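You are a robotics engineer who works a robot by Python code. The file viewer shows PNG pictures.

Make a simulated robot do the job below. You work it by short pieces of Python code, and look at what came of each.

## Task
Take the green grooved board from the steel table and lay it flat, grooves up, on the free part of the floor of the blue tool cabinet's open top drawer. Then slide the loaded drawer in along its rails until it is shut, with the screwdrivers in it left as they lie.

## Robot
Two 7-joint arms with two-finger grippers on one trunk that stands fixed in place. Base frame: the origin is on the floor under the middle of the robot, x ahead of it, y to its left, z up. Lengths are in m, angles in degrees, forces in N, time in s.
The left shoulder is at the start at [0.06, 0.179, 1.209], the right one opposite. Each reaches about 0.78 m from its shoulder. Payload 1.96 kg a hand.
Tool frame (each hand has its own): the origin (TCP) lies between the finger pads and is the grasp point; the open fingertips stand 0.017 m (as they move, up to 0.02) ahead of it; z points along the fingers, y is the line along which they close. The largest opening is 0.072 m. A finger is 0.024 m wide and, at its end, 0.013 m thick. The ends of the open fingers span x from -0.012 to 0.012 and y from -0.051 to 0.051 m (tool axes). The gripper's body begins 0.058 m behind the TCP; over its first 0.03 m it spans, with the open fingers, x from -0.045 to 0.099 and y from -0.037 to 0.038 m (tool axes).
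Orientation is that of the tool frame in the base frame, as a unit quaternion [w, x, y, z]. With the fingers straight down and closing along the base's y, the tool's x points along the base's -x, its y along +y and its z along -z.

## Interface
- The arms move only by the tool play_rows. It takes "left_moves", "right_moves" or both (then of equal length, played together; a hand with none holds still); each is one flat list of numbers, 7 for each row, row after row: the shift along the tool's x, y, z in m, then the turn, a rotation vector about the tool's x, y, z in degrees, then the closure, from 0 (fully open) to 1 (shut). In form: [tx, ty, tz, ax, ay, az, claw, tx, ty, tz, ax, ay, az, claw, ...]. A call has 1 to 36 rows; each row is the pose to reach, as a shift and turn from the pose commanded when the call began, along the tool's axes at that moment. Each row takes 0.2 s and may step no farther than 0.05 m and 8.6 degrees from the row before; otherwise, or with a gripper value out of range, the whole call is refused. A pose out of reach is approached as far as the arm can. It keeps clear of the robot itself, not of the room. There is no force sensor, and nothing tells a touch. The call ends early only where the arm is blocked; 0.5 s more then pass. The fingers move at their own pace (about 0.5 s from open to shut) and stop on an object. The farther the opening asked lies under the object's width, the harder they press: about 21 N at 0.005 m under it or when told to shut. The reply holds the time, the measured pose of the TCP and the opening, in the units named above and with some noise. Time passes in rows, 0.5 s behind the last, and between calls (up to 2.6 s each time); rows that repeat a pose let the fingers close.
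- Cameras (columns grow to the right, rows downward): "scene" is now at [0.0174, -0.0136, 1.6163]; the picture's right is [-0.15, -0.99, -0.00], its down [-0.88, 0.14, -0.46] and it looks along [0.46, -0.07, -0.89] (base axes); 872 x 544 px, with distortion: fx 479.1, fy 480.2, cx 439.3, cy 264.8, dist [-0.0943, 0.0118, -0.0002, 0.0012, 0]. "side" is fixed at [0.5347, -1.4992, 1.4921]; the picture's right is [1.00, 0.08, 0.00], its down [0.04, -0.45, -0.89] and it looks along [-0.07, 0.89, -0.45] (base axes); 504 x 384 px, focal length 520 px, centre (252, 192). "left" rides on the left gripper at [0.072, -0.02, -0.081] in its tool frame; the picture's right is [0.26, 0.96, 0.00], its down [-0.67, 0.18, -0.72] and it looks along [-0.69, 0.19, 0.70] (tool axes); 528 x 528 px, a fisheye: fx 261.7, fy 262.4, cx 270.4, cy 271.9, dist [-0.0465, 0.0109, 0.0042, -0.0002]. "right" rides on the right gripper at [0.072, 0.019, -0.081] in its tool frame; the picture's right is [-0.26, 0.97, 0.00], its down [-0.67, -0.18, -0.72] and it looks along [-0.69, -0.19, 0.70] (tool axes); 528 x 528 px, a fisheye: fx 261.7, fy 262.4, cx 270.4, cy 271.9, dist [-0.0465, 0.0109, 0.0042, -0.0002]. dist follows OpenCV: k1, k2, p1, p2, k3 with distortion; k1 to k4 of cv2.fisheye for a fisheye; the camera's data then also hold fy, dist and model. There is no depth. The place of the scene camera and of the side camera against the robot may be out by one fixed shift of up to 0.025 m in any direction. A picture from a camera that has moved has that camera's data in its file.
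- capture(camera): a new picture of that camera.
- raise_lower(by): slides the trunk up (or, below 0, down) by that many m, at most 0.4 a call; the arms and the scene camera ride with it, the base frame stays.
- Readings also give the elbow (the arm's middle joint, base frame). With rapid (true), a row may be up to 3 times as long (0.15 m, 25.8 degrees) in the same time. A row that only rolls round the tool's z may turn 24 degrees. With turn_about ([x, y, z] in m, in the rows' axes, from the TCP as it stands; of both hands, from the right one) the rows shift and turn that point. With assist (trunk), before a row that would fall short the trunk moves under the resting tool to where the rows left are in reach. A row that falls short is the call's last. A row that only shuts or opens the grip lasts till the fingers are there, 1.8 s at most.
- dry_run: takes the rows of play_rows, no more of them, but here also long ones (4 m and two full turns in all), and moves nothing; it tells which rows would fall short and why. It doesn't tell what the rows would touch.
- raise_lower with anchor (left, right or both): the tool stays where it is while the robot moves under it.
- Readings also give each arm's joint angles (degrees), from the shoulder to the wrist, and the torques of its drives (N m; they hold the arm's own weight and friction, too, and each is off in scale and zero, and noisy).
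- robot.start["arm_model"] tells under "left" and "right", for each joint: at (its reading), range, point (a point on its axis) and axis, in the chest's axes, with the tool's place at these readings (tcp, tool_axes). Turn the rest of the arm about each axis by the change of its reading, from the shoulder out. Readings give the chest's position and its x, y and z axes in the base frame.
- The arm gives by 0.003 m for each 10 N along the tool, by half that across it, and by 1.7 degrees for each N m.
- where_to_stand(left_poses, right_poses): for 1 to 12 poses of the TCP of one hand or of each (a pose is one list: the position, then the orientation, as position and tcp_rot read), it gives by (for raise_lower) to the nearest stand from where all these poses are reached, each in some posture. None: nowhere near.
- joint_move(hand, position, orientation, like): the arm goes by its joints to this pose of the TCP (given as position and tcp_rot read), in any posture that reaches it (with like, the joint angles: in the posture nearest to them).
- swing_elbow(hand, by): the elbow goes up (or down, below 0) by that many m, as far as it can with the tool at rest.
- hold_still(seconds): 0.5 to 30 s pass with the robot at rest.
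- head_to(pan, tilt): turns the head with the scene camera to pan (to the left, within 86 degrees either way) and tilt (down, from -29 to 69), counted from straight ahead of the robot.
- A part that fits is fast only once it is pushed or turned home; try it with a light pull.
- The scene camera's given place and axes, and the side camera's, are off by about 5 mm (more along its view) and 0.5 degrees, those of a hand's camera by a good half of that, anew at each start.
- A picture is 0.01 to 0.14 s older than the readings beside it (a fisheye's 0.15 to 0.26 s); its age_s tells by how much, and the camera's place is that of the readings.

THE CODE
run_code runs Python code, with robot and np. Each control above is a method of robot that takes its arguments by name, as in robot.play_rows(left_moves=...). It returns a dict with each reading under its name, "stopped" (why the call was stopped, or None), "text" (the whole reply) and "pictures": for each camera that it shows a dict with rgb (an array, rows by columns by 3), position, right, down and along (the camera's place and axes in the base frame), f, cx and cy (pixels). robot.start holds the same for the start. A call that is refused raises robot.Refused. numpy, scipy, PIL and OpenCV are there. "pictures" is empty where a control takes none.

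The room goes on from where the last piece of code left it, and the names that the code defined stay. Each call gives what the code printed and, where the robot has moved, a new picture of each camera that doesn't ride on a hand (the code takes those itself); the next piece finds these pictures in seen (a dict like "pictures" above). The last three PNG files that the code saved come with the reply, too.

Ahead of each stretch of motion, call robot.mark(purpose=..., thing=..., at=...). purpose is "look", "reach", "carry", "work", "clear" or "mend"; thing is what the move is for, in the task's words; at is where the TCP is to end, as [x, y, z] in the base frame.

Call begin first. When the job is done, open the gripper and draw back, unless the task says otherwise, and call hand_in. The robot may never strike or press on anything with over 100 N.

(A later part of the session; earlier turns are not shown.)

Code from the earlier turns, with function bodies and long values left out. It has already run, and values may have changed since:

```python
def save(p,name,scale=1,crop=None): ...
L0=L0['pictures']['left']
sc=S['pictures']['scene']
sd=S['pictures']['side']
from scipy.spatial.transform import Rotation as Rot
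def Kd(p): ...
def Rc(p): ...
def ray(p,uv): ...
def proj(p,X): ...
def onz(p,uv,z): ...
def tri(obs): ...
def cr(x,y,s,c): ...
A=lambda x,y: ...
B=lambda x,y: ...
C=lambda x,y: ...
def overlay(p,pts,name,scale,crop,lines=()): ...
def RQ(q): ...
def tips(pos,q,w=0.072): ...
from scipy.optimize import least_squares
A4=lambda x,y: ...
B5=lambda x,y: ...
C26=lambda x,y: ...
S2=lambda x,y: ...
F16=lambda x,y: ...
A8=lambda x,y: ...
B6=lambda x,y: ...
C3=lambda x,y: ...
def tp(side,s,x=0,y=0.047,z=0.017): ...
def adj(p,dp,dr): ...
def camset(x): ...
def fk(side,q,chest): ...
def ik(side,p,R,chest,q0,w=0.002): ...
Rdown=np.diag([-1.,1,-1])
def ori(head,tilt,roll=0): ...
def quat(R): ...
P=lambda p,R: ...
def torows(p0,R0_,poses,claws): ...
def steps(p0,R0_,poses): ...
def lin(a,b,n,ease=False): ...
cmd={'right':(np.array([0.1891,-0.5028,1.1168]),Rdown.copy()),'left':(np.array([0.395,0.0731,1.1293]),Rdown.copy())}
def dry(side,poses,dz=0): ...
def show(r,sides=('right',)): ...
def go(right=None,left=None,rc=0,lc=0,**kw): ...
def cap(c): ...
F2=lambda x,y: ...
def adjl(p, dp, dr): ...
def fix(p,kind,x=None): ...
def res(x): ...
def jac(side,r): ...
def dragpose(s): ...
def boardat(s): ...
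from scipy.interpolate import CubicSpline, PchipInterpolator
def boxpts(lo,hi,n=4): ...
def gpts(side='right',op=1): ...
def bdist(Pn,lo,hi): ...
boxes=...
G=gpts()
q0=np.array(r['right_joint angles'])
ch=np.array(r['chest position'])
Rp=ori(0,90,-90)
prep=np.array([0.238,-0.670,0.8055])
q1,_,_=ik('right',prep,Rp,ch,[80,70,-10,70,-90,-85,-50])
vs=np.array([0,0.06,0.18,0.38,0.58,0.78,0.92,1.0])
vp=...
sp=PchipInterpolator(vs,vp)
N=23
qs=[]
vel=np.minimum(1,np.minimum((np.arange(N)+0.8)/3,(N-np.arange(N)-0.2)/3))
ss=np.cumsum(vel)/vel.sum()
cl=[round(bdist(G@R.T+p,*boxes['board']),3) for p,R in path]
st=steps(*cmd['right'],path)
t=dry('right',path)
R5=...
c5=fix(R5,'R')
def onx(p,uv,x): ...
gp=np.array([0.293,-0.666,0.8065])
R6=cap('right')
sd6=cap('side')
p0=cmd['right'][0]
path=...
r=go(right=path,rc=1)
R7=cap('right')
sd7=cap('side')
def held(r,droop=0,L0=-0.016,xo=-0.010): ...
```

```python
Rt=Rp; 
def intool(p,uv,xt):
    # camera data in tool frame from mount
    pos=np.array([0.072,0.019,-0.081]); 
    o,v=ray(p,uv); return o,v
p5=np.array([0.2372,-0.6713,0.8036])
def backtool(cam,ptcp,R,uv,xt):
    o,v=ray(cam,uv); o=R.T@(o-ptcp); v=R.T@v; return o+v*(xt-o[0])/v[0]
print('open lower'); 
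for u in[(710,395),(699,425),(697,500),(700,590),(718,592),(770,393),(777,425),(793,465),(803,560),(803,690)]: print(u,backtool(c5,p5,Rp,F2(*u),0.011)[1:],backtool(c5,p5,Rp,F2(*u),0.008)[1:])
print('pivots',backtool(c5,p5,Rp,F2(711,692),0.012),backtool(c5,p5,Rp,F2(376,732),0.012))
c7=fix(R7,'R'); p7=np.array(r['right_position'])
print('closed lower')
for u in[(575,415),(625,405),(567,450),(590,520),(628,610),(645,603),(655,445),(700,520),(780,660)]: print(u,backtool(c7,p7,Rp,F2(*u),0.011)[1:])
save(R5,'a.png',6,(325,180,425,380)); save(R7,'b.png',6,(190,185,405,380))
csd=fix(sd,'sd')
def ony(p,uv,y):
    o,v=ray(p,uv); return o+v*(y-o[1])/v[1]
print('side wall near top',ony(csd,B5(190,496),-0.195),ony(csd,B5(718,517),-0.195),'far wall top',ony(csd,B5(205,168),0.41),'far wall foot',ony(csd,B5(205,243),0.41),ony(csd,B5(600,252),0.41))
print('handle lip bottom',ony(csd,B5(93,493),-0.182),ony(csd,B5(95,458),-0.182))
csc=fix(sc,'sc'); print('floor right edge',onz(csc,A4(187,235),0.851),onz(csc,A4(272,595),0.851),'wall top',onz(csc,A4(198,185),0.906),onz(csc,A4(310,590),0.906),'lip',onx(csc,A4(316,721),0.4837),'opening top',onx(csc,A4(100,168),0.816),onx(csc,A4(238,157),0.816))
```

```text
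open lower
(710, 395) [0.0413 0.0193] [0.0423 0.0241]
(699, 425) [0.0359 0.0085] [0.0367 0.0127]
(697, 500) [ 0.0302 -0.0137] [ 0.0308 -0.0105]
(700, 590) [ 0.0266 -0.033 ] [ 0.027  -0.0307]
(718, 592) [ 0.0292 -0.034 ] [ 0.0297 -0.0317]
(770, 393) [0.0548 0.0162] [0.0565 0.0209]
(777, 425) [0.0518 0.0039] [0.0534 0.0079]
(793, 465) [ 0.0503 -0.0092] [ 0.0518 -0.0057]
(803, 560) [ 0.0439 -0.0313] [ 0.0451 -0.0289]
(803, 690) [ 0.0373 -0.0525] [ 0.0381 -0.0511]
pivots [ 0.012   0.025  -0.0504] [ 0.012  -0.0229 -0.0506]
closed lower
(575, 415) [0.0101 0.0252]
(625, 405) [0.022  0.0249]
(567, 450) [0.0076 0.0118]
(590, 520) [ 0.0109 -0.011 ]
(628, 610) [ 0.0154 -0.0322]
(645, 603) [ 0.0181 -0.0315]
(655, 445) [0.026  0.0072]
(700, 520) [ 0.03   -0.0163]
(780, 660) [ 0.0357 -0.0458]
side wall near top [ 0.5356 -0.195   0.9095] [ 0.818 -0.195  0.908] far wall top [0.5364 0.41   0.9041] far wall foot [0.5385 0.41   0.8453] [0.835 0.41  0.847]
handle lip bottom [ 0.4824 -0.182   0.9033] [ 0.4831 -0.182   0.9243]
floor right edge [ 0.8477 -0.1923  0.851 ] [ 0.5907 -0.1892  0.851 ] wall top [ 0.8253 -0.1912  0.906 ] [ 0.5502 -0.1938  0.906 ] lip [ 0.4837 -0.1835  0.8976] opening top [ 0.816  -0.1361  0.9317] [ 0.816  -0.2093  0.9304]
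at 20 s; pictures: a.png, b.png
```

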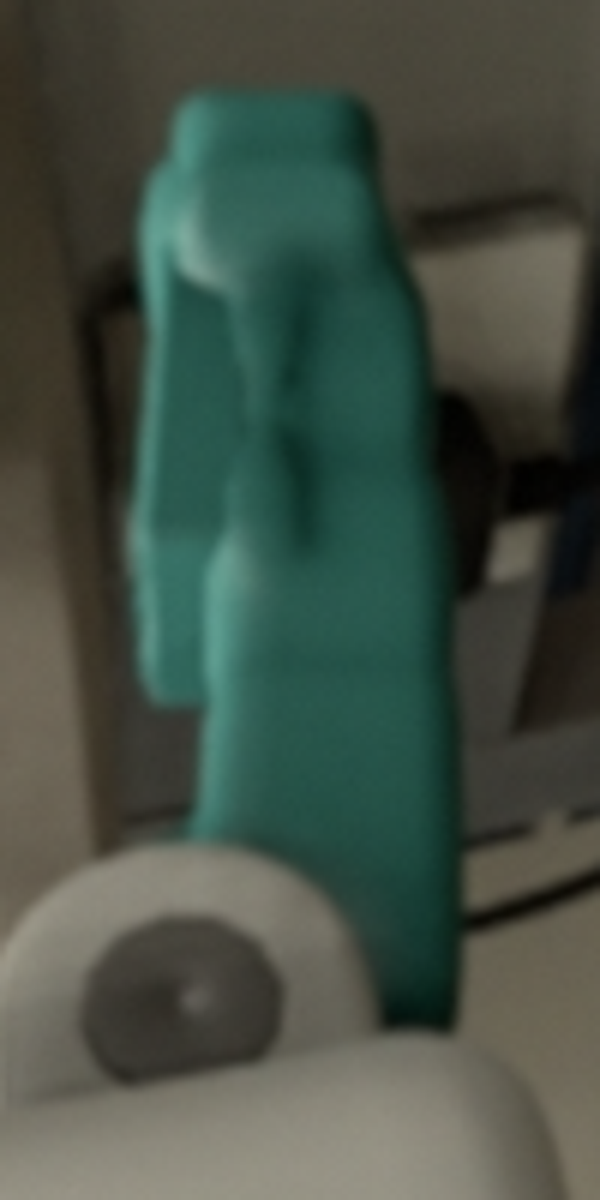

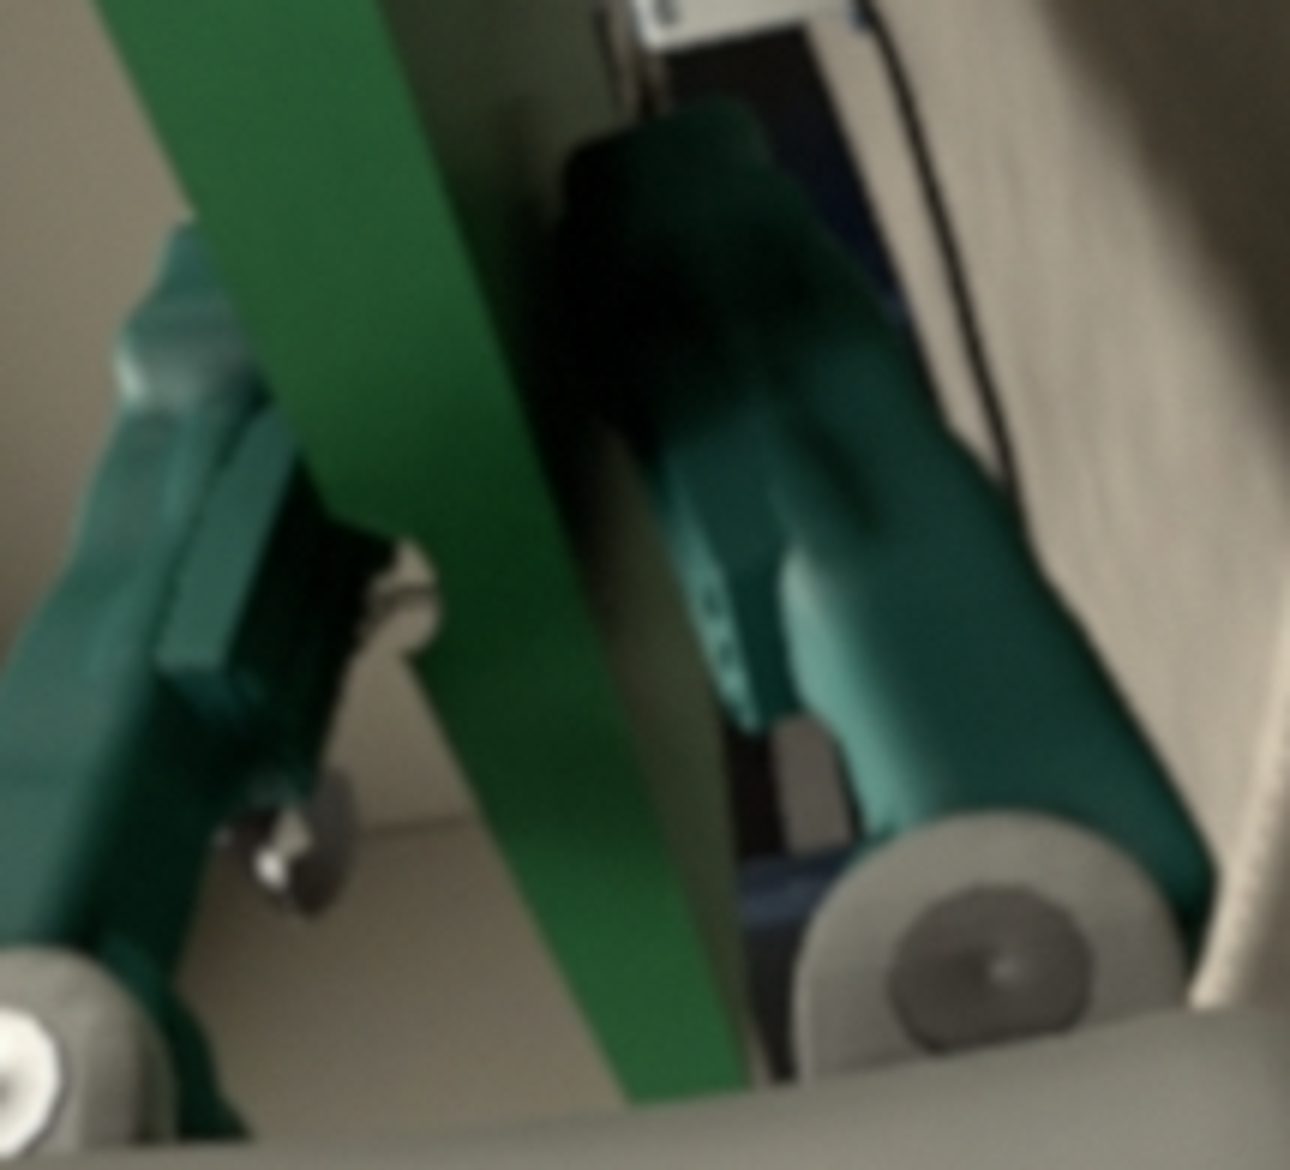

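```python
cmd['right']=(cmd['right'][0]+[-0.0003,0.0018,0.0015],Rp)
cmd['left']=(np.array(r['left_position']),Rdown.copy())
print(r['left_position'],r['left_tcp_rot'],r['left_joint angles'])
ZF=0.850; XE=0.80; YT=-0.055
def Rpitch(th): return ori(0,90-th,-90)
def laypose(th,dz=0,xe=XE):
    t=np.radians(th)
    return (np.array([xe-0.134*np.cos(t)+0.006*np.sin(t),YT,ZF+0.134*np.sin(t)+0.006*np.cos(t)+dz]),Rpitch(th))
hover=laypose(28,0.022); hover=(hover[0]+[-0.006,0,0],hover[1]); print(hover[0])
p0=cmd['right'][0]
vp=np.array([p0,[0.312,-0.595,0.96],[0.385,-0.44,1.035],[0.50,-0.24,1.065],[0.605,-0.10,1.05],[0.655,-0.06,0.995],hover[0]])
d=np.r_[0,np.cumsum(np.linalg.norm(np.diff(vp,axis=0),axis=1))]; print(d)
sp=CubicSpline(d/d[-1],vp,bc_type='natural')
N=30
vel=np.minimum(1,np.minimum((np.arange(N)+0.6)/4,(N-np.arange(N)-0.4)/7)); ss=np.cumsum(vel)/vel.sum()
sm=lambda s:(lambda u:u*u*(3-2*u))(np.clip(s,0,1))
carry=[(sp(s),Rpitch(28*sm((s-0.05)/0.55))) for s in ss]
boxes={'panel':([0.518,-0.207,0.84],[0.531,0.424,0.927]),'handle':([0.483,-0.183,0.899],[0.518,0.40,0.926]),'cabtop':([0.815,-0.226,0.93],[1.3,0.445,0.969]),'wall':([0.53,-0.2,0.84],[0.82,-0.19,0.909]),'tt':([0.60,-0.72,0.8],[0.85,-0.47,0.91]),'floor':([0.53,-0.2,0.8],[1.0,0.41,ZF]),'key':([0.795,-0.19,0.93],[0.82,-0.16,0.96])}
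Bp=boxpts([-0.085,-0.006,-0.016],[0.065,0.006,0.134],6); Gc=gpts('right',0.17)
qq=np.array(r['right_joint angles']); ch=np.array(r['chest position'])
for p,R in carry:
    qq,e1,e2=ik('right',p,R,ch,qq)
    print(p,np.round(qq),round(e1,4),'board',min((round(bdist(Bp@R.T+p,*b),3),k) for k,b in boxes.items()),'hand',min((round(bdist(Gc@R.T+p,*b),3),k) for k,b in boxes.items()))
print(steps(*cmd['right'],carry))
def tippose(th,xi,clr):
    # open lower finger: inner tip at x=xi, lowest point clr above the floor
    t=np.radians(th); zc=np.array([np.cos(t),-np.sin(t)]); yc=np.array([-np.sin(t),-np.cos(t)])
    F=np.array([[0.040,0.017],[0.046,0.0165],[0.053,0.014],[0.052,-0.005]]); W=F[:,:1]*yc+F[:,1:]*zc
    return (np.array([xi-W[0,0],YT,ZF+clr-W[:,1].min()]),Rpitch(th))
rel=[laypose(28),tippose(35,0.675,0.008),tippose(45,0.662,0.003),tippose(55,0.645,0.002),tippose(55,0.635,0.01),(np.array([0.63,-0.06,0.99]),Rpitch(55)),(np.array([0.45,-0.25,1.06]),Rpitch(45))]
for p,R in rel:
    qq,e1,e2=ik('right',p,R,ch,qq); print(p,np.round(qq),round(e1,4),sorted((round(bdist(G@R.T+p,*b),3),k) for k,b in boxes.items())[:2])
print(dry('right',carry[::2]+[carry[-1]]+rel))
lready=(np.array([0.440,0.14,0.915]),ori(0,44))
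lp=lin(cmd['left'],lready,14,True); lp=lp+[lp[-1]]*(N-14)
print(dry('left',lp[:14]+[(np.array([0.6,0.14,0.915]),ori(0,50)),(np.array([0.755,0.14,0.915]),ori(0,55))]))
Gl=gpts('left',0)
print([min((round(bdist(Gl@R.T+p,*b),3),k) for k,b in boxes.items()) for p,R in lp[:14]])
```

```text
[0.3941, 0.0733, 0.93] [-0.001, 0.001, 1.0, 0.001] [-15.0, 8.5, 2.3, 116.7, -0.3, 54.8, 17.4]
[ 0.6785 -0.055   0.9402]
[0.     0.0974 0.2845 0.5171 0.6928 0.7772 0.837 ]
[ 0.2964 -0.6457  0.8845] [ 84.  60.   0.  82. -86. -86. -53.] 0.0 board (0.17, 'tt') hand (0.284, 'tt')
[ 0.2981 -0.6389  0.8965] [ 84.  57.   0.  85. -85. -86. -53.] 0.0 board (0.168, 'tt') hand (0.282, 'tt')
[ 0.3012 -0.6277  0.9156] [ 84.  53.   1.  90. -85. -85. -53.] 0.0 board (0.165, 'tt') hand (0.279, 'tt')
[ 0.3063 -0.6111  0.9406] [ 83.  46.   1.  96. -85. -85. -53.] 0.0 board (0.161, 'tt') hand (0.275, 'tt')
[ 0.3139 -0.59    0.9651] [ 82.  39.   1. 103. -84. -83. -52.] 0.0 board (0.159, 'tt') hand (0.269, 'tt')
[ 0.324  -0.5656  0.9852] [ 80.  32.   2. 109. -84. -80. -52.] 0.0 board (0.155, 'tt') hand (0.263, 'tt')
[ 0.3361 -0.5385  1.0014] [ 78.  25.   3. 116. -83. -76. -51.] 0.0 board (0.15, 'tt') hand (0.256, 'tt')
[ 0.3499 -0.5095  1.0143] [ 76.  18.   4. 121. -83. -71. -49.] 0.0 board (0.142, 'tt') hand (0.248, 'tt')
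[ 0.3648 -0.4794  1.0246] [ 74.  11.   6. 126. -82. -66. -47.] 0.0 board (0.134, 'tt') hand (0.238, 'tt')
[ 0.3804 -0.4489  1.0329] [ 71.   5.   8. 130. -81. -60. -44.] 0.0 board (0.124, 'tt') hand (0.228, 'tt')
[ 0.3961 -0.4188  1.0397] [ 68.  -1.  11. 133. -81. -54. -39.] 0.0 board (0.115, 'tt') hand (0.222, 'tt')
[ 0.4121 -0.3892  1.0455] [ 65.  -5.  14. 134. -81. -48. -35.] 0.0 board (0.107, 'tt') hand (0.216, 'panel')
[ 0.4282 -0.3601  1.0504] [ 62.  -9.  18. 135. -81. -42. -29.] 0.0 board (0.096, 'panel') hand (0.189, 'panel')
[ 0.4447 -0.3311  1.0546] [ 59. -11.  22. 134. -82. -36. -23.] 0.0 board (0.083, 'panel') hand (0.164, 'panel')
[ 0.4615 -0.3024  1.0582] [ 56. -13.  26. 133. -83. -30. -18.] 0.0 board (0.082, 'panel') hand (0.143, 'panel')
[ 0.479  -0.2736  1.0615] [ 54. -12.  30. 132. -83. -24. -13.] 0.0 board (0.085, 'wall') hand (0.125, 'panel')
[ 0.497  -0.2447  1.0645] [ 51. -11.  34. 129. -82. -18. -10.] 0.0 board (0.087, 'wall') hand (0.115, 'panel')
[ 0.5158 -0.2155  1.0674] [ 48.  -9.  39. 126. -81. -12. -10.] 0.0 board (0.09, 'wall') hand (0.112, 'panel')
[ 0.5353 -0.1866  1.0691] [ 47.  -4.  44. 122. -74.  -4. -14.] 0.0 board (0.092, 'wall') hand (0.114, 'panel')
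[ 0.5555 -0.1586  1.0685] [  46.    2.   50.  118. -100.    4.   11.] 0.0001 board (0.091, 'wall') hand (0.116, 'panel')
[ 0.5763 -0.1321  1.0641] [ 40.   9.  51. 113. -96.  13.   5.] 0.0 board (0.087, 'wall') hand (0.118, 'panel')
[ 0.5976 -0.1078  1.0546] [ 34.  17.  51. 107. -99.  20.   5.] 0.0 board (0.079, 'wall') hand (0.116, 'panel')
[ 0.6193 -0.0863  1.039 ] [  28.   25.   49.  102. -103.   26.    6.] 0.0 board (0.059, 'key') hand (0.107, 'panel')
[ 0.6389 -0.0701  1.0186] [  23.   32.   48.   97. -108.   29.    7.] 0.0 board (0.043, 'key') hand (0.093, 'panel')
[ 0.6535 -0.0607  0.9976] [  19.   38.   46.   94. -112.   31.    9.] 0.0 board (0.04, 'cabtop') hand (0.081, 'panel')
[ 0.6635 -0.0568  0.9783] [  17.   42.   45.   91. -115.   32.   11.] 0.0 board (0.032, 'cabtop') hand (0.068, 'panel')
[ 0.6702 -0.0555  0.9622] [  16.   45.   45.   90. -119.   33.   13.] 0.0 board (0.035, 'cabtop') hand (0.053, 'panel')
[ 0.6748 -0.0551  0.9503] [  16.   47.   44.   88. -121.   33.   14.] 0.0 board (0.032, 'floor') hand (0.042, 'panel')
[ 0.6775 -0.055   0.943 ] [  15.   48.   44.   88. -122.   33.   15.] 0.0 board (0.025, 'floor') hand (0.035, 'panel')
[ 0.6785 -0.055   0.9402] [  15.   49.   44.   87. -123.   33.   15.] 0.0 board (0.022, 'floor') hand (0.032, 'panel')
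(np.float64(0.03521206903945358), np.float64(3.0738149142930173))
[ 0.6845 -0.055   0.9182] [  14.   53.   43.   86. -127.   34.   17.] 0.0 [(0.016, 'panel'), (0.017, 'floor')]
[ 0.684  -0.055   0.9094] [  14.   54.   44.   82. -110.   32.    1.] 0.0 [(0.01, 'floor'), (0.024, 'panel')]
[ 0.6783 -0.055   0.9004] [ 17.  58.  52.  76. -91.  39. -22.] 0.0 [(0.004, 'floor'), (0.036, 'wall')]
[ 0.668  -0.055   0.8939] [ 17.  62.  57.  70. -80.  48. -37.] 0.0 [(0.002, 'floor'), (0.038, 'wall')]
[ 0.658  -0.055   0.9019] [ 19.  60.  58.  74. -79.  48. -35.] 0.0 [(0.01, 'floor'), (0.042, 'wall')]
[ 0.63 -0.06  0.99] [ 25.  49.  66.  78. -71.  55. -40.] 0.0 [(0.067, 'panel'), (0.08, 'handle')]
[ 0.45 -0.25  1.06] [   1.  -15.  -13.  127.   17.   25. -117.] 0.0 [(0.117, 'handle'), (0.129, 'panel')]
right hand would fall short: row 12, 13, 14, 15, 16, 17, 18, 19, 20, 21, 22, 23 (row 12: joint 1, 2 at its end (1 is at the shoulder); short by 0.023 m and 0.0 degrees; another posture of the arm reaches the last pose; with assist the robot looks for a place from which the rows are in reach)
left hand would fall short: row 11 (row 11: the arm can't take that pose from this posture; short by 0.003 m and 2.0 degrees; another posture of the arm reaches the last pose; with assist the robot looks for a place from which the rows are in reach)
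[(0.076, 'handle'), (0.074, 'handle'), (0.07, 'handle'), (0.066, 'handle'), (0.06, 'handle'), (0.054, 'handle'), (0.047, 'handle'), (0.041, 'handle'), (0.035, 'handle'), (0.03, 'handle'), (0.026, 'handle'), (0.023, 'handle'), (0.021, 'handle'), (0.02, 'handle')]
at 20 s; pictures: scene, side
```

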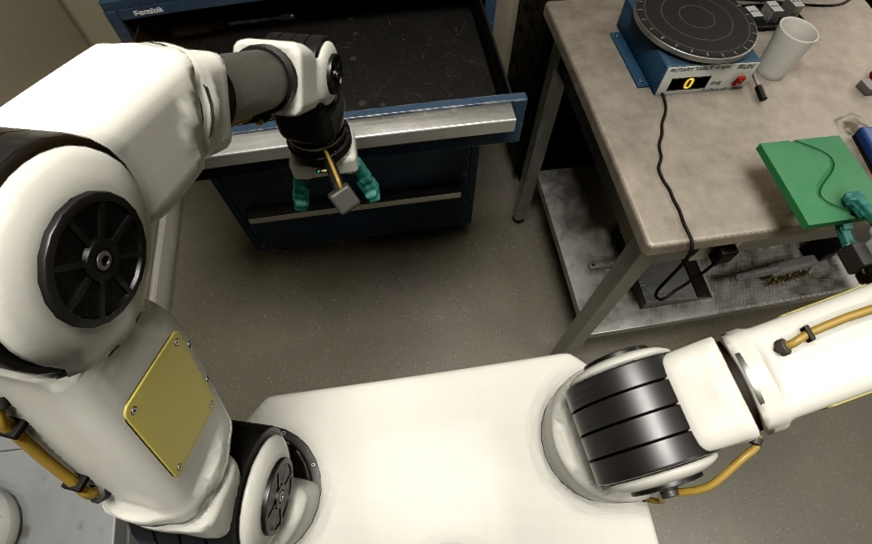

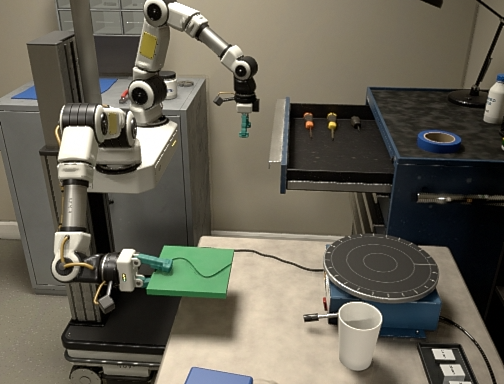

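```python
vp=np.array([p0,[0.355,-0.605,0.975],[0.49,-0.51,1.035],[0.595,-0.36,1.055],[0.642,-0.2,1.05],[0.655,-0.095,1.018],[0.668,-0.058,0.972],hover[0]])
d=np.r_[0,np.cumsum(np.linalg.norm(np.diff(vp,axis=0),axis=1))]; print(d)
sp=CubicSpline(d/d[-1],vp,bc_type='natural')
N=30
vel=np.minimum(1,np.minimum((np.arange(N)+0.6)/4,(N-np.arange(N)-0.4)/7)); ss=np.cumsum(vel)/vel.sum()
def mk(a,b): return [(sp(s),Rpitch(28*sm((s-a)/(b-a)))) for s in ss]
carry=mk(0.1,0.7)
qq=np.array(r['right_joint angles'])
for p,R in carry:
    qq,e1,e2=ik('right',p,R,ch,qq)
    print(p,np.round(qq),round(e1,4),'board',min((round(bdist(Bp@R.T+p,*b),3),k) for k,b in boxes.items()),'hand',min((round(bdist(Gc@R.T+p,*b),3),k) for k,b in boxes.items()))
print(steps(*cmd['right'],carry))
for a,b in[(0.1,0.7),(0.1,0.55),(0.3,0.9)]:
    print(a,b,dry('right',mk(a,b)+rel[:6]))
for t,y in[(36,0.13),(30,0.13)]:
    lready=(np.array([0.442,y,0.918]),ori(0,t))
    print(t,dry('left',lin(cmd['left'],lready,10,True)+[(np.array([0.6,y,0.915]),ori(0,46)),(np.array([0.755,y,0.915]),ori(0,56))]))
```

```text
[0.     0.12   0.2957 0.4799 0.6467 0.7572 0.8177 0.8513]
[ 0.2979 -0.6465  0.8845] [ 84.  61.   0.  82. -85. -86. -52.] 0.0 board (0.168, 'tt') hand (0.283, 'tt')
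[ 0.3038 -0.6419  0.8966] [ 84.  58.   1.  84. -85. -85. -52.] 0.0 board (0.162, 'tt') hand (0.277, 'tt')
[ 0.3136 -0.6343  0.9159] [ 83.  54.   1.  88. -84. -84. -52.] 0.0 board (0.152, 'tt') hand (0.267, 'tt')
[ 0.3283 -0.6234  0.9413] [ 81.  49.   2.  92. -83. -82. -51.] 0.0 board (0.14, 'tt') hand (0.252, 'tt')
[ 0.347  -0.6103  0.9665] [ 80.  44.   3.  95. -82. -80. -50.] 0.0 board (0.129, 'tt') hand (0.237, 'tt')
[ 0.3691 -0.5959  0.9872] [ 77.  39.   4.  98. -81. -76. -49.] 0.0 board (0.119, 'tt') hand (0.219, 'tt')
[ 0.3945 -0.5799  1.0032] [ 75.  35.   6. 100. -79. -72. -47.] 0.0 board (0.109, 'tt') hand (0.201, 'tt')
[ 0.4219 -0.5622  1.0155] [ 71.  32.   7. 102. -78. -67. -46.] 0.0 board (0.1, 'tt') hand (0.181, 'tt')
[ 0.45   -0.5426  1.0248] [ 68.  29.   8. 103. -77. -61. -44.] 0.0 board (0.095, 'tt') hand (0.162, 'tt')
[ 0.4774 -0.521   1.032 ] [ 64.  27.  10. 103. -77. -55. -42.] 0.0 board (0.095, 'tt') hand (0.146, 'tt')
[ 0.5031 -0.4974  1.038 ] [ 61.  25.  11. 103. -77. -49. -40.] 0.0 board (0.095, 'tt') hand (0.133, 'tt')
[ 0.5263 -0.4718  1.0431] [ 57.  23.  13. 103. -78. -42. -37.] 0.0 board (0.094, 'tt') hand (0.125, 'tt')
[ 0.5472 -0.4445  1.0474] [ 53.  21.  15. 103. -79. -36. -33.] 0.0 board (0.092, 'tt') hand (0.121, 'tt')
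[ 0.566  -0.4157  1.0509] [ 50.  20.  16. 102. -81. -30. -29.] 0.0 board (0.089, 'tt') hand (0.125, 'tt')
[ 0.5827 -0.3855  1.0535] [ 46.  19.  18. 102. -85. -24. -23.] 0.0 board (0.089, 'tt') hand (0.137, 'tt')
[ 0.5975 -0.3544  1.0552] [ 42.  19.  19. 101. -90. -19. -16.] 0.0 board (0.098, 'tt') hand (0.156, 'tt')
[ 0.6105 -0.3225  1.0561] [ 37.  19.  19. 100. -96. -14.  -8.] 0.0 board (0.088, 'key') hand (0.151, 'panel')
[ 0.6216 -0.2898  1.0559] [  30.   19.   17.   99. -102.  -10.    1.] 0.0 board (0.066, 'key') hand (0.139, 'panel')
[ 0.6309 -0.2566  1.0547] [  22.   19.   13.   98. -107.   -7.    9.] 0.0 board (0.055, 'key') hand (0.126, 'wall')
[ 0.6382 -0.2227  1.0523] [  13.   19.    8.   98. -110.   -4.   15.] 0.0 board (0.048, 'key') hand (0.116, 'wall')
[ 0.6436 -0.1884  1.0486] [   0.   20.   -1.   98. -111.   -2.   21.] 0.0 board (0.041, 'key') hand (0.112, 'wall')
[ 0.6475 -0.1542  1.0427] [ -1.  21.   3.  97. -90.   4.   1.] 0.0 board (0.035, 'key') hand (0.108, 'wall')
[ 0.6511 -0.1214  1.0323] [ -3.  23.   5.  96. -97.   8.   9.] 0.0 board (0.027, 'key') hand (0.111, 'panel')
[ 0.6554 -0.0929  1.0165] [  -6.   27.    7.   94. -102.   12.   15.] 0.0 board (0.019, 'key') hand (0.098, 'panel')
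[ 0.6605 -0.0723  0.9976] [  -7.   30.    9.   92. -107.   15.   20.] 0.0 board (0.026, 'key') hand (0.084, 'panel')
[ 0.6659 -0.0605  0.9789] [  -7.   34.   10.   91. -111.   18.   25.] 0.0 board (0.029, 'cabtop') hand (0.07, 'panel')
[ 0.6709 -0.0561  0.9628] [  -7.   37.   11.   89. -115.   19.   28.] 0.0 board (0.034, 'cabtop') hand (0.054, 'panel')
[ 0.675  -0.0551  0.9506] [  -7.   39.   12.   88. -118.   20.   30.] 0.0 board (0.032, 'floor') hand (0.042, 'panel')
[ 0.6775 -0.055   0.9431] [  -6.   40.   12.   88. -120.   20.   32.] 0.0 board (0.025, 'floor') hand (0.035, 'panel')
[ 0.6785 -0.055   0.9402] [  -6.   41.   12.   87. -120.   20.   32.] 0.0 board (0.022, 'floor') hand (0.032, 'panel')
(np.float64(0.03564880559840042), np.float64(2.825660447616129))
0.1 0.7 every row is in reach
0.1 0.55 every row is in reach
0.3 0.9 every row is in reach
36 every row is in reach
30 every row is in reach
at 20 s; pictures: scene, side
```

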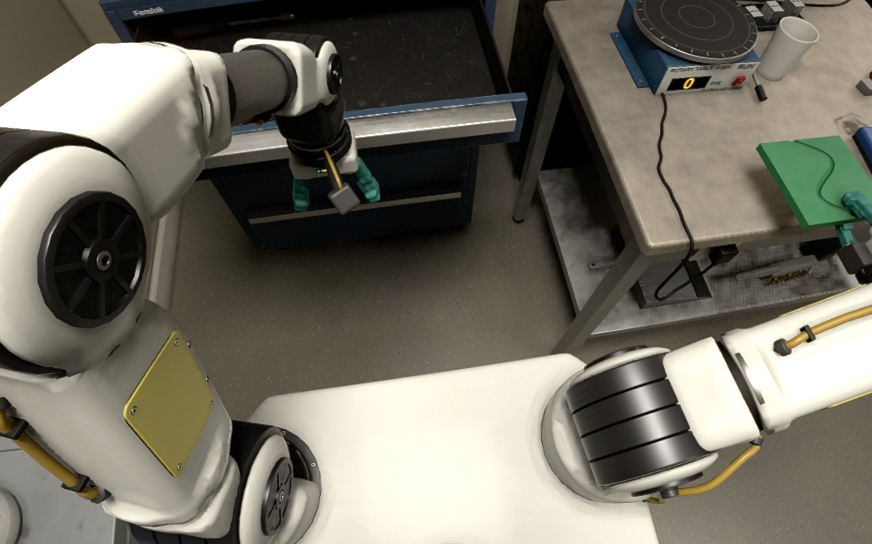

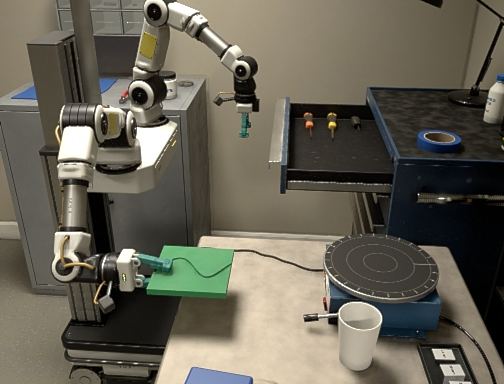

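```python
vp=np.array([p0,[0.355,-0.605,0.975],[0.488,-0.51,1.035],[0.585,-0.36,1.056],[0.624,-0.2,1.054],[0.638,-0.092,1.022],[0.660,-0.058,0.972],hover[0]])
d=np.r_[0,np.cumsum(np.linalg.norm(np.diff(vp,axis=0),axis=1))]
sp=CubicSpline(d/d[-1],vp,bc_type='natural')
carry=mk(0.1,0.7)
mb=min(min((round(bdist(Bp@R.T+p,*b),3),k) for k,b in boxes.items() if k!='floor') for p,R in carry); print(mb,steps(*cmd['right'],carry))
t1=dry('right',carry+rel[:6]); print(t1)
lready=(np.array([0.442,0.13,0.918]),ori(0,36))
lp=lin(cmd['left'],lready,14,True); lp=lp+[lp[-1]]*(N-14); lcs=list(np.linspace(0.08,1,12))+[1]*(N-12)
t2=robot.dry_run(right_moves=torows(*cmd['right'],carry,1),left_moves=torows(*cmd['left'],lp,lcs))['text']; print(t2)
if 'every row' in t1 and 'every row' in t2 and mb[0]>0.027:
    r=go(right=carry,left=lp,rc=1,lc=lcs)
    R8=cap('right'); sd8=cap('side'); sc8=cap('scene')
    overlay(fix(R8,'R'),[],'r.png',2,(0,0,528,528),held(r)); overlay(fix(sd8,'sd'),[],'b.png',5,(210,60,430,230),held(r))
```

```text
(0.035, 'key') (np.float64(0.03576014142678766), np.float64(2.825660447616129))
every row is in reach
every row is in reach
t 27.5 stopped None chest [0.0021, 0.0011, 1.0082]
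right [0.6779, -0.0555, 0.9412] err [-0.0006 -0.0005  0.001 ] [0.0137 0.0586 0.2917] w 0.0126 
  q [-5.0, 40.2, 13.8, 88.2, -120.8, 20.7, 31.8] 
  tq [0.68, -15.09, 0.91, -6.75, -0.37, 0.6, -0.08] elbow [0.2569, -0.1522, 1.1929]
left [0.4419, 0.1312, 0.9175] err [-0.0001  0.0012 -0.0005] [-0.218   0.1089 -0.0708] w 0.0 
  q [-13.4, 0.3, -3.5, 137.1, -39.5, 8.9, 47.1] 
  tq [0.4, -10.15, 0.59, -4.09, -0.15, -0.44, 0.02] elbow [0.0943, 0.1716, 1.277]
at 27 s; pictures: scene, side, r.png, b.png
```

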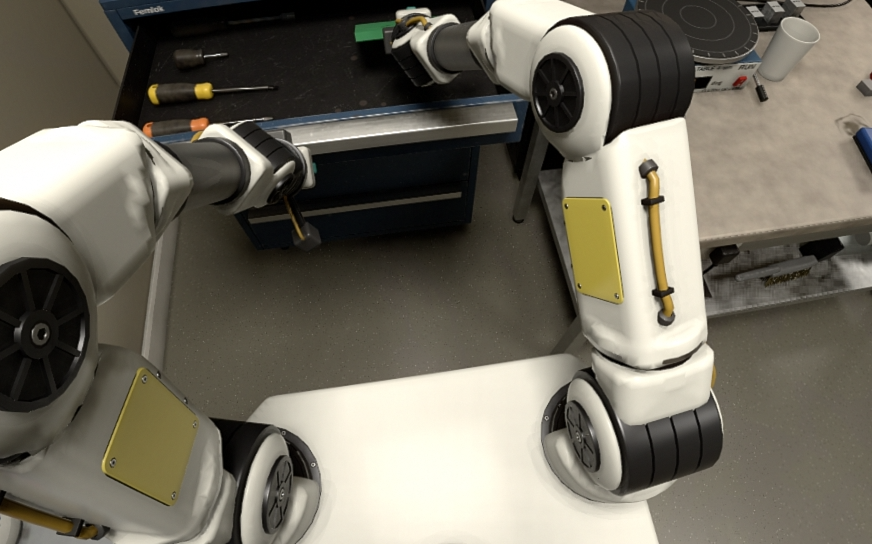

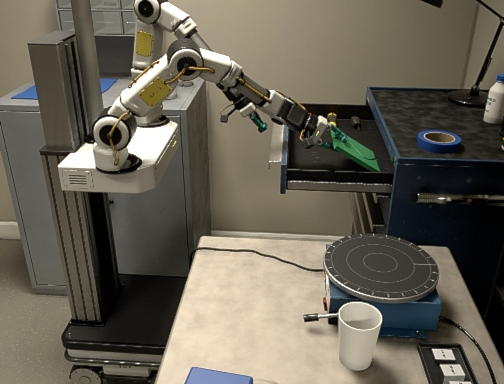

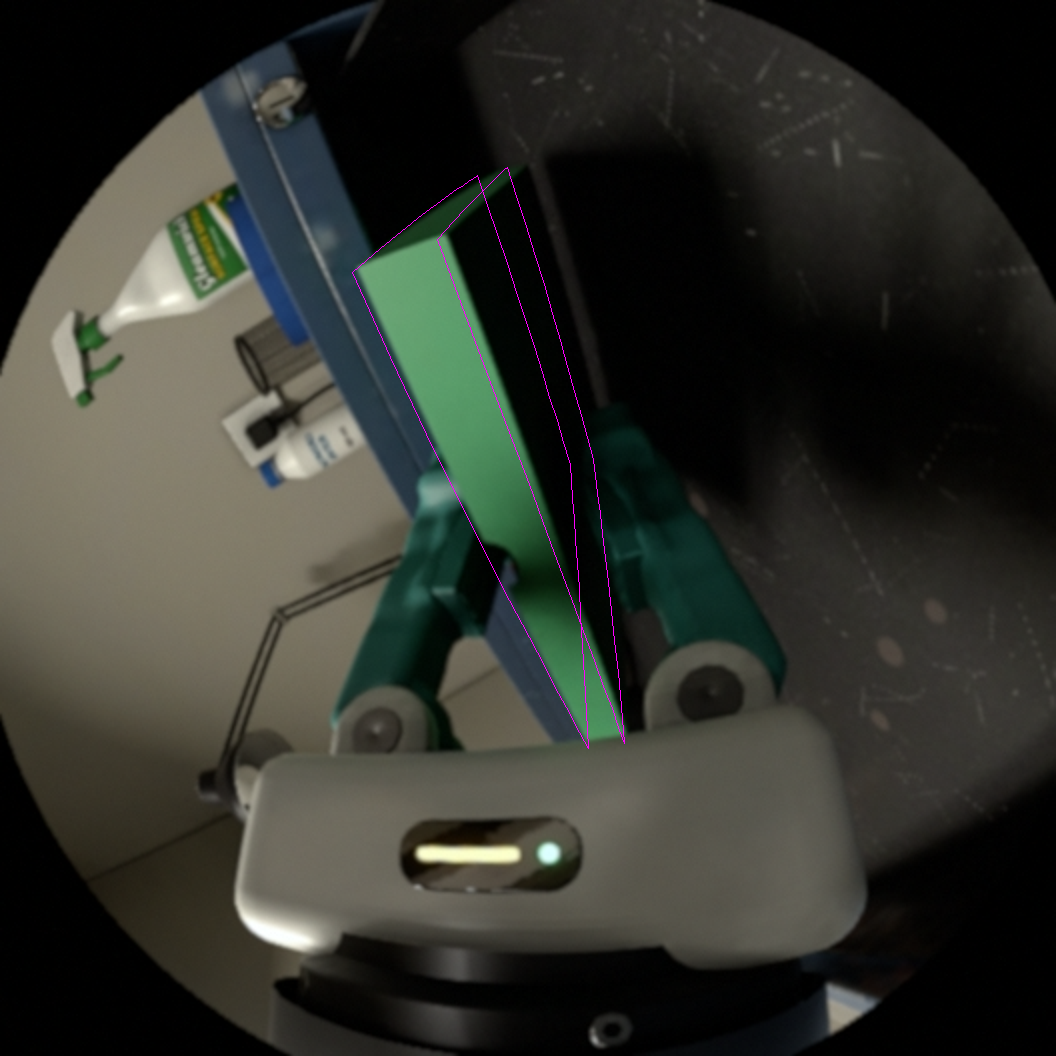

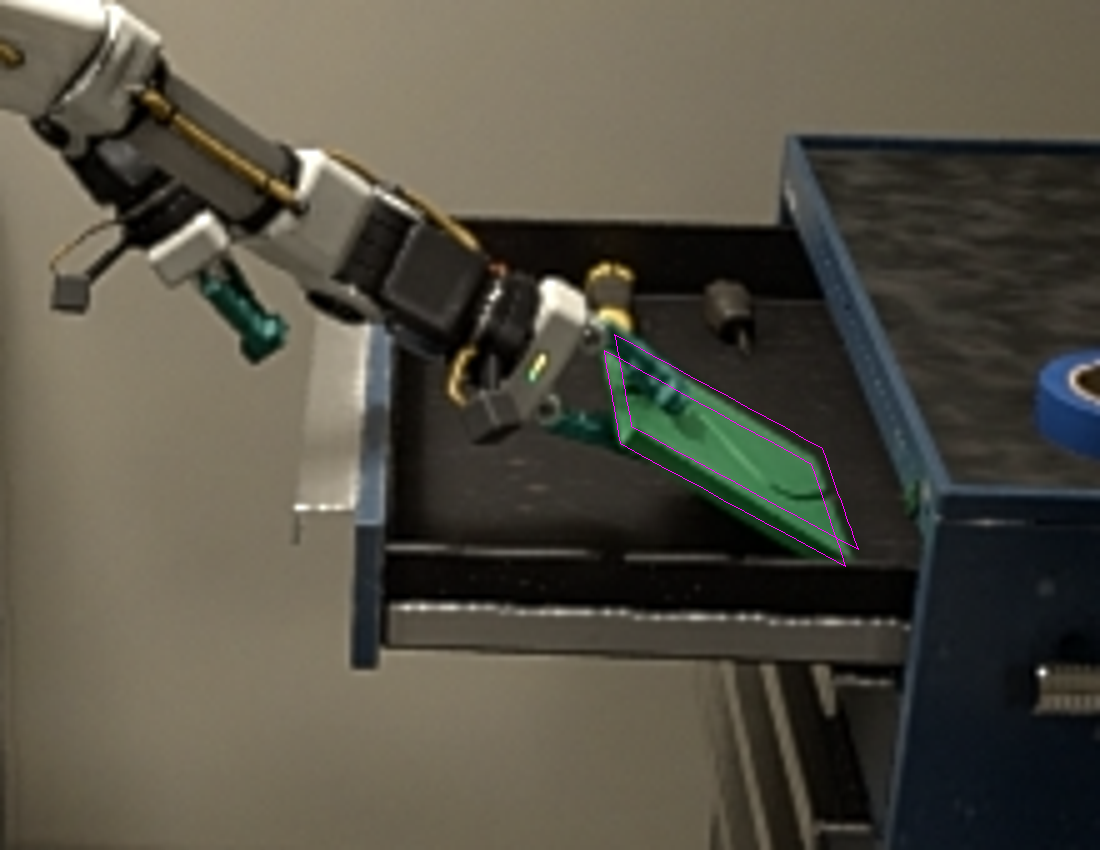

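```python
c8=fix(R8,'R'); cL=fix(L0,'L')
for a,b,c in[((890,651),(284,268),(337,438)),((935,610),(231,247),(326,457)),((880,719),(356,265),(318,412)),((698,502),(276,394),(516,438))]:
    print(tri([(c8,F2(*a)),(cL,C3(*b))]),tri([(c8,F2(*a)),(cL,C3(*b)),(csd,B5(*c))]))
for dr in(2,2.5,3,3.5,4): 
    h=held(r,dr); print(dr,h[1][2],(proj(c8,h[1][2])[0]+.5)*2,(proj(c8,h[0][2])[0]+.5)*2,(proj(c8,h[0][1])[0]+.5)*2)
g=np.clip((R8['rgb']/255.)**0.55*255,0,255).astype(np.uint8); save(g,'a.png',5,(170,20,370,220))
g=np.clip((sc8['rgb']/255.)**0.6*255,0,255).astype(np.uint8); save(g,'b.png',3,(100,0,540,180))
```

```text
(array([0.6254, 0.0322, 0.8495]), [0.0007, 0.0007]) (array([0.6256, 0.0322, 0.8494]), [0.0008, 0.0006, 0.0003])
(array([ 0.6173, -0.0014,  0.8495]), [0.0005, 0.0005]) (array([ 0.6174, -0.0014,  0.8501]), [0.001, 0.0002, 0.0009])
(array([0.6135, 0.0741, 0.8491]), [0.0003, 0.0003]) (array([0.6142, 0.0743, 0.8489]), [0.0008, 0.0001, 0.001])
(array([0.7396, 0.0397, 0.8492]), [0.0001, 0.0001]) (array([0.7383, 0.0393, 0.8502]), [0.0008, 0.0005, 0.0006])
2 [ 0.7914 -0.1199  0.8692] [517.1672 163.6722] [487.3352 171.9581] [345.8244 274.3703]
2.5 [ 0.7908 -0.1199  0.8683] [519.8305 162.9825] [489.9718 171.1841] [344.4123 274.9175]
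3 [ 0.7902 -0.1199  0.8675] [522.4961 162.3003] [492.6108 170.4174] [343.0158 275.458 ]
3.5 [ 0.7896 -0.1199  0.8666] [525.164  161.6257] [495.2523 169.6583] [341.6348 275.9916]
4 [ 0.789  -0.1199  0.8657] [527.8342 160.9586] [497.8961 168.9066] [340.2695 276.5184]
at 27 s; pictures: a.png, b.png
```

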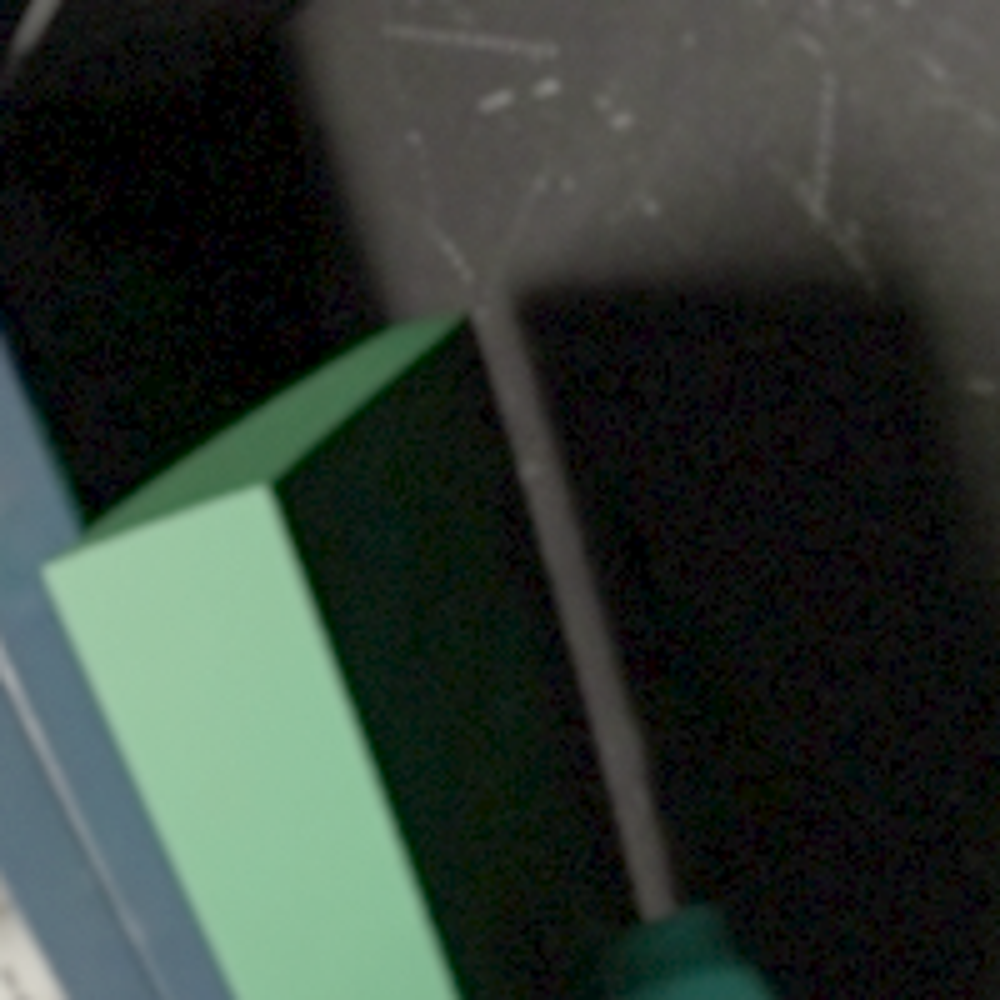

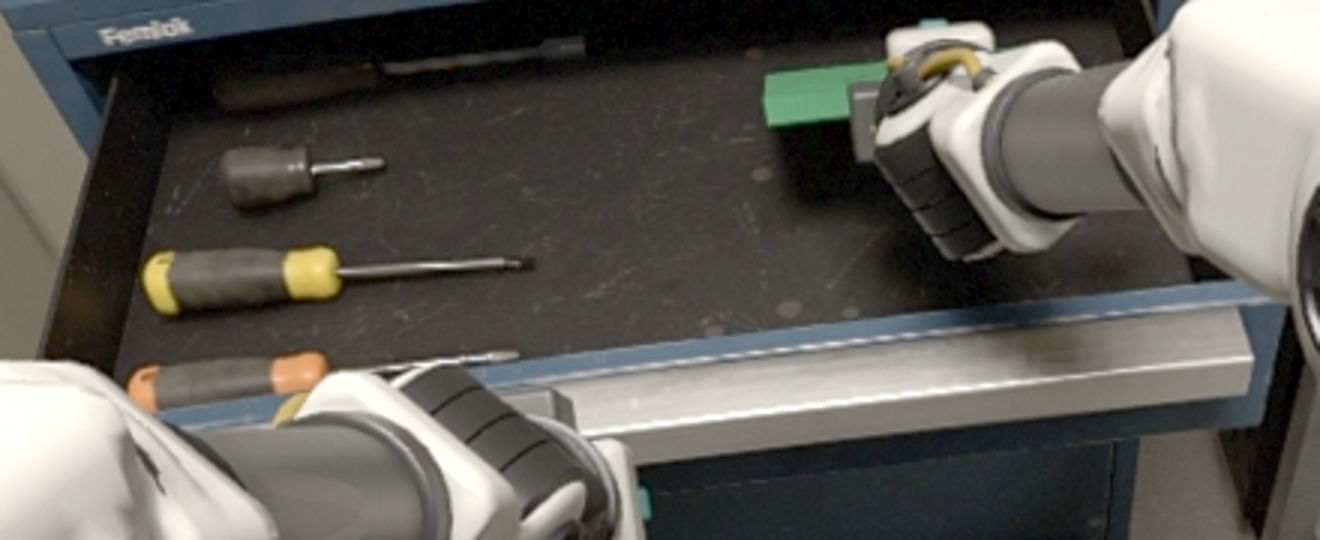

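```python
ZF=0.8493
p0=cmd['right'][0]; tg=np.array([0.6845,-0.055,0.9205])
r_free=r
r=go(right=[(p0+(tg-p0)*s,Rpitch(28)) for s in(0.2,0.5,0.75,0.92,1.0)],rc=1)
R9=cap('right'); sd9=cap('side')
c9=fix(R9,'R')
for dr in(0,1,2,3): 
    h=held(r,dr); print(dr,h[1][2],(proj(c9,h[1][2])[0]+.5)*2)
g=np.clip((R9['rgb']/255.)**0.55*255,0,255).astype(np.uint8); save(g,'a.png',5,(170,20,370,220))
overlay(fix(sd9,'sd'),[],'b.png',5,(210,60,430,230),held(r,2))
# 2D check of the release
def finger(w,s=1):
    F=np.array([[0.0266,-0.033],[0.0302,-0.0137],[0.0335,0.0],[0.036,0.008],[0.040,0.017],[0.053,0.014],[0.052,-0.005],[0.044,-0.03]])
    pv=np.array([0.024,-0.0505]); a=np.radians(27*(0.072-w)/0.0594); M=np.array([[np.cos(a),-np.sin(a)],[np.sin(a),np.cos(a)]])
    F=(F-pv)@M.T+pv; F[:,0]*=s; return F
def world(F,p,th):
    t=np.radians(th); return np.array([p[0],p[2]])+F[:,:1]*np.array([-np.sin(t),-np.cos(t)])+F[:,1:]*np.array([np.cos(t),-np.sin(t)])
def dense(W): return np.concatenate([np.linspace(a,b,40) for a,b in zip(W[:-1],W[1:])])
seq=[(28,0.022,tg),(28,0.032,tg),(29,0.042,tg+[0,0,-0.002]),(31,0.052,tg+[0,0,-0.005]),(34,0.062,tg+[0,0,-0.009]),(37,0.072,tg+[-0.001,0,-0.013])]
seq+=[(th,0.072,tippose(th,xi,cl)[0]) for th,xi,cl in[(41,0.668,0.005),(45,0.662,0.003),(49,0.656,0.002),(52,0.651,0.0015),(54,0.647,0.0015),(56,0.6435,0.0015),(57,0.640,0.0015),(57,0.636,0.002),(57,0.631,0.003)]]
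for th,w,p in seq:
    W=dense(world(finger(w),p,th)); d=np.array([0.797,ZF])-W; rr=np.hypot(d[:,0],d[:,1]); an=np.degrees(np.arctan2(-d[:,1],d[:,0]))
    a=an[rr<=0.15].max() if (rr<=0.15).any() else 0
    U=dense(world(finger(w,-1),p,th))-[0.797,ZF]; gap=(U@np.array([np.sin(np.radians(a)),np.cos(np.radians(a))])).min()-0.012
    print(th,w,p,'board tilt',round(a,1),'edge h',round(0.15*np.sin(np.radians(a)),4),'upper gap',round(gap,4),'low',round(W[:,1].min()-ZF,4),'panel',round(bdist(G@Rpitch(th).T+p,*boxes['panel']),3))
```

```text
t 28.9 stopped None chest [0.0019, 0.001, 1.0082]
right [0.6845, -0.0551, 0.9208] err [ 0.     -0.0001  0.0003] [-0.0834 -0.122   0.1388] w 0.0126 
  q [-4.1, 43.7, 15.1, 86.8, -125.9, 22.3, 35.5] 
  tq [0.1, -14.36, 0.79, -6.16, -0.22, 0.43, -0.12] elbow [0.2701, -0.1541, 1.1808]
0 [ 0.8003 -0.1199  0.8529] [514.4585 163.5326]
1 [ 0.7992 -0.1199  0.8511] [519.7705 162.1428]
2 [ 0.7981 -0.1199  0.8493] [525.0916 160.7832]
3 [ 0.7969 -0.1199  0.8475] [530.4215 159.4538]
28 0.022 [ 0.6845 -0.055   0.9205] board tilt 26.9 edge h 0.0678 upper gap 0.0129 low 0.0389 panel 0.017
28 0.032 [ 0.6845 -0.055   0.9205] board tilt 24.9 edge h 0.0631 upper gap 0.0219 low 0.0341 panel 0.017
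29 0.042 [ 0.6845 -0.055   0.9185] board tilt 23.0 edge h 0.0587 upper gap 0.0285 low 0.0276 panel 0.018
31 0.052 [ 0.6845 -0.055   0.9155] board tilt 21.2 edge h 0.0544 upper gap 0.0336 low 0.0207 panel 0.02
34 0.062 [ 0.6845 -0.055   0.9115] board tilt 19.2 edge h 0.0494 upper gap 0.0378 low 0.0136 panel 0.023
37 0.072 [ 0.6835 -0.055   0.9075] board tilt 16.7 edge h 0.0432 upper gap 0.0421 low 0.0074 panel 0.026
41 0.072 [ 0.6814 -0.055   0.9035] board tilt 15.1 edge h 0.039 upper gap 0.0388 low 0.005 panel 0.031
45 0.072 [ 0.6783 -0.055   0.8997] board tilt 12.7 edge h 0.0329 upper gap 0.0358 low 0.003 panel 0.036
49 0.072 [ 0.675  -0.055   0.8966] board tilt 10.0 edge h 0.026 upper gap 0.0338 low 0.002 panel 0.042
52 0.072 [ 0.6721 -0.055   0.8945] board tilt 6.9 edge h 0.0179 upper gap 0.0341 low 0.0015 panel 0.046
54 0.072 [ 0.6694 -0.055   0.8933] board tilt 0 edge h 0.0 upper gap 0.0417 low 0.0015 panel 0.049
56 0.072 [ 0.6672 -0.055   0.892 ] board tilt 0 edge h 0.0 upper gap 0.039 low 0.0015 panel 0.051
57 0.072 [ 0.6643 -0.055   0.8914] board tilt 0 edge h 0.0 upper gap 0.0376 low 0.0015 panel 0.052
57 0.072 [ 0.6603 -0.055   0.8919] board tilt 0 edge h 0.0 upper gap 0.0381 low 0.002 panel 0.051
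57 0.072 [ 0.6553 -0.055   0.8929] board tilt 0 edge h 0.0 upper gap 0.0391 low 0.003 panel 0.047
at 29 s; pictures: scene, side, a.png, b.png
```

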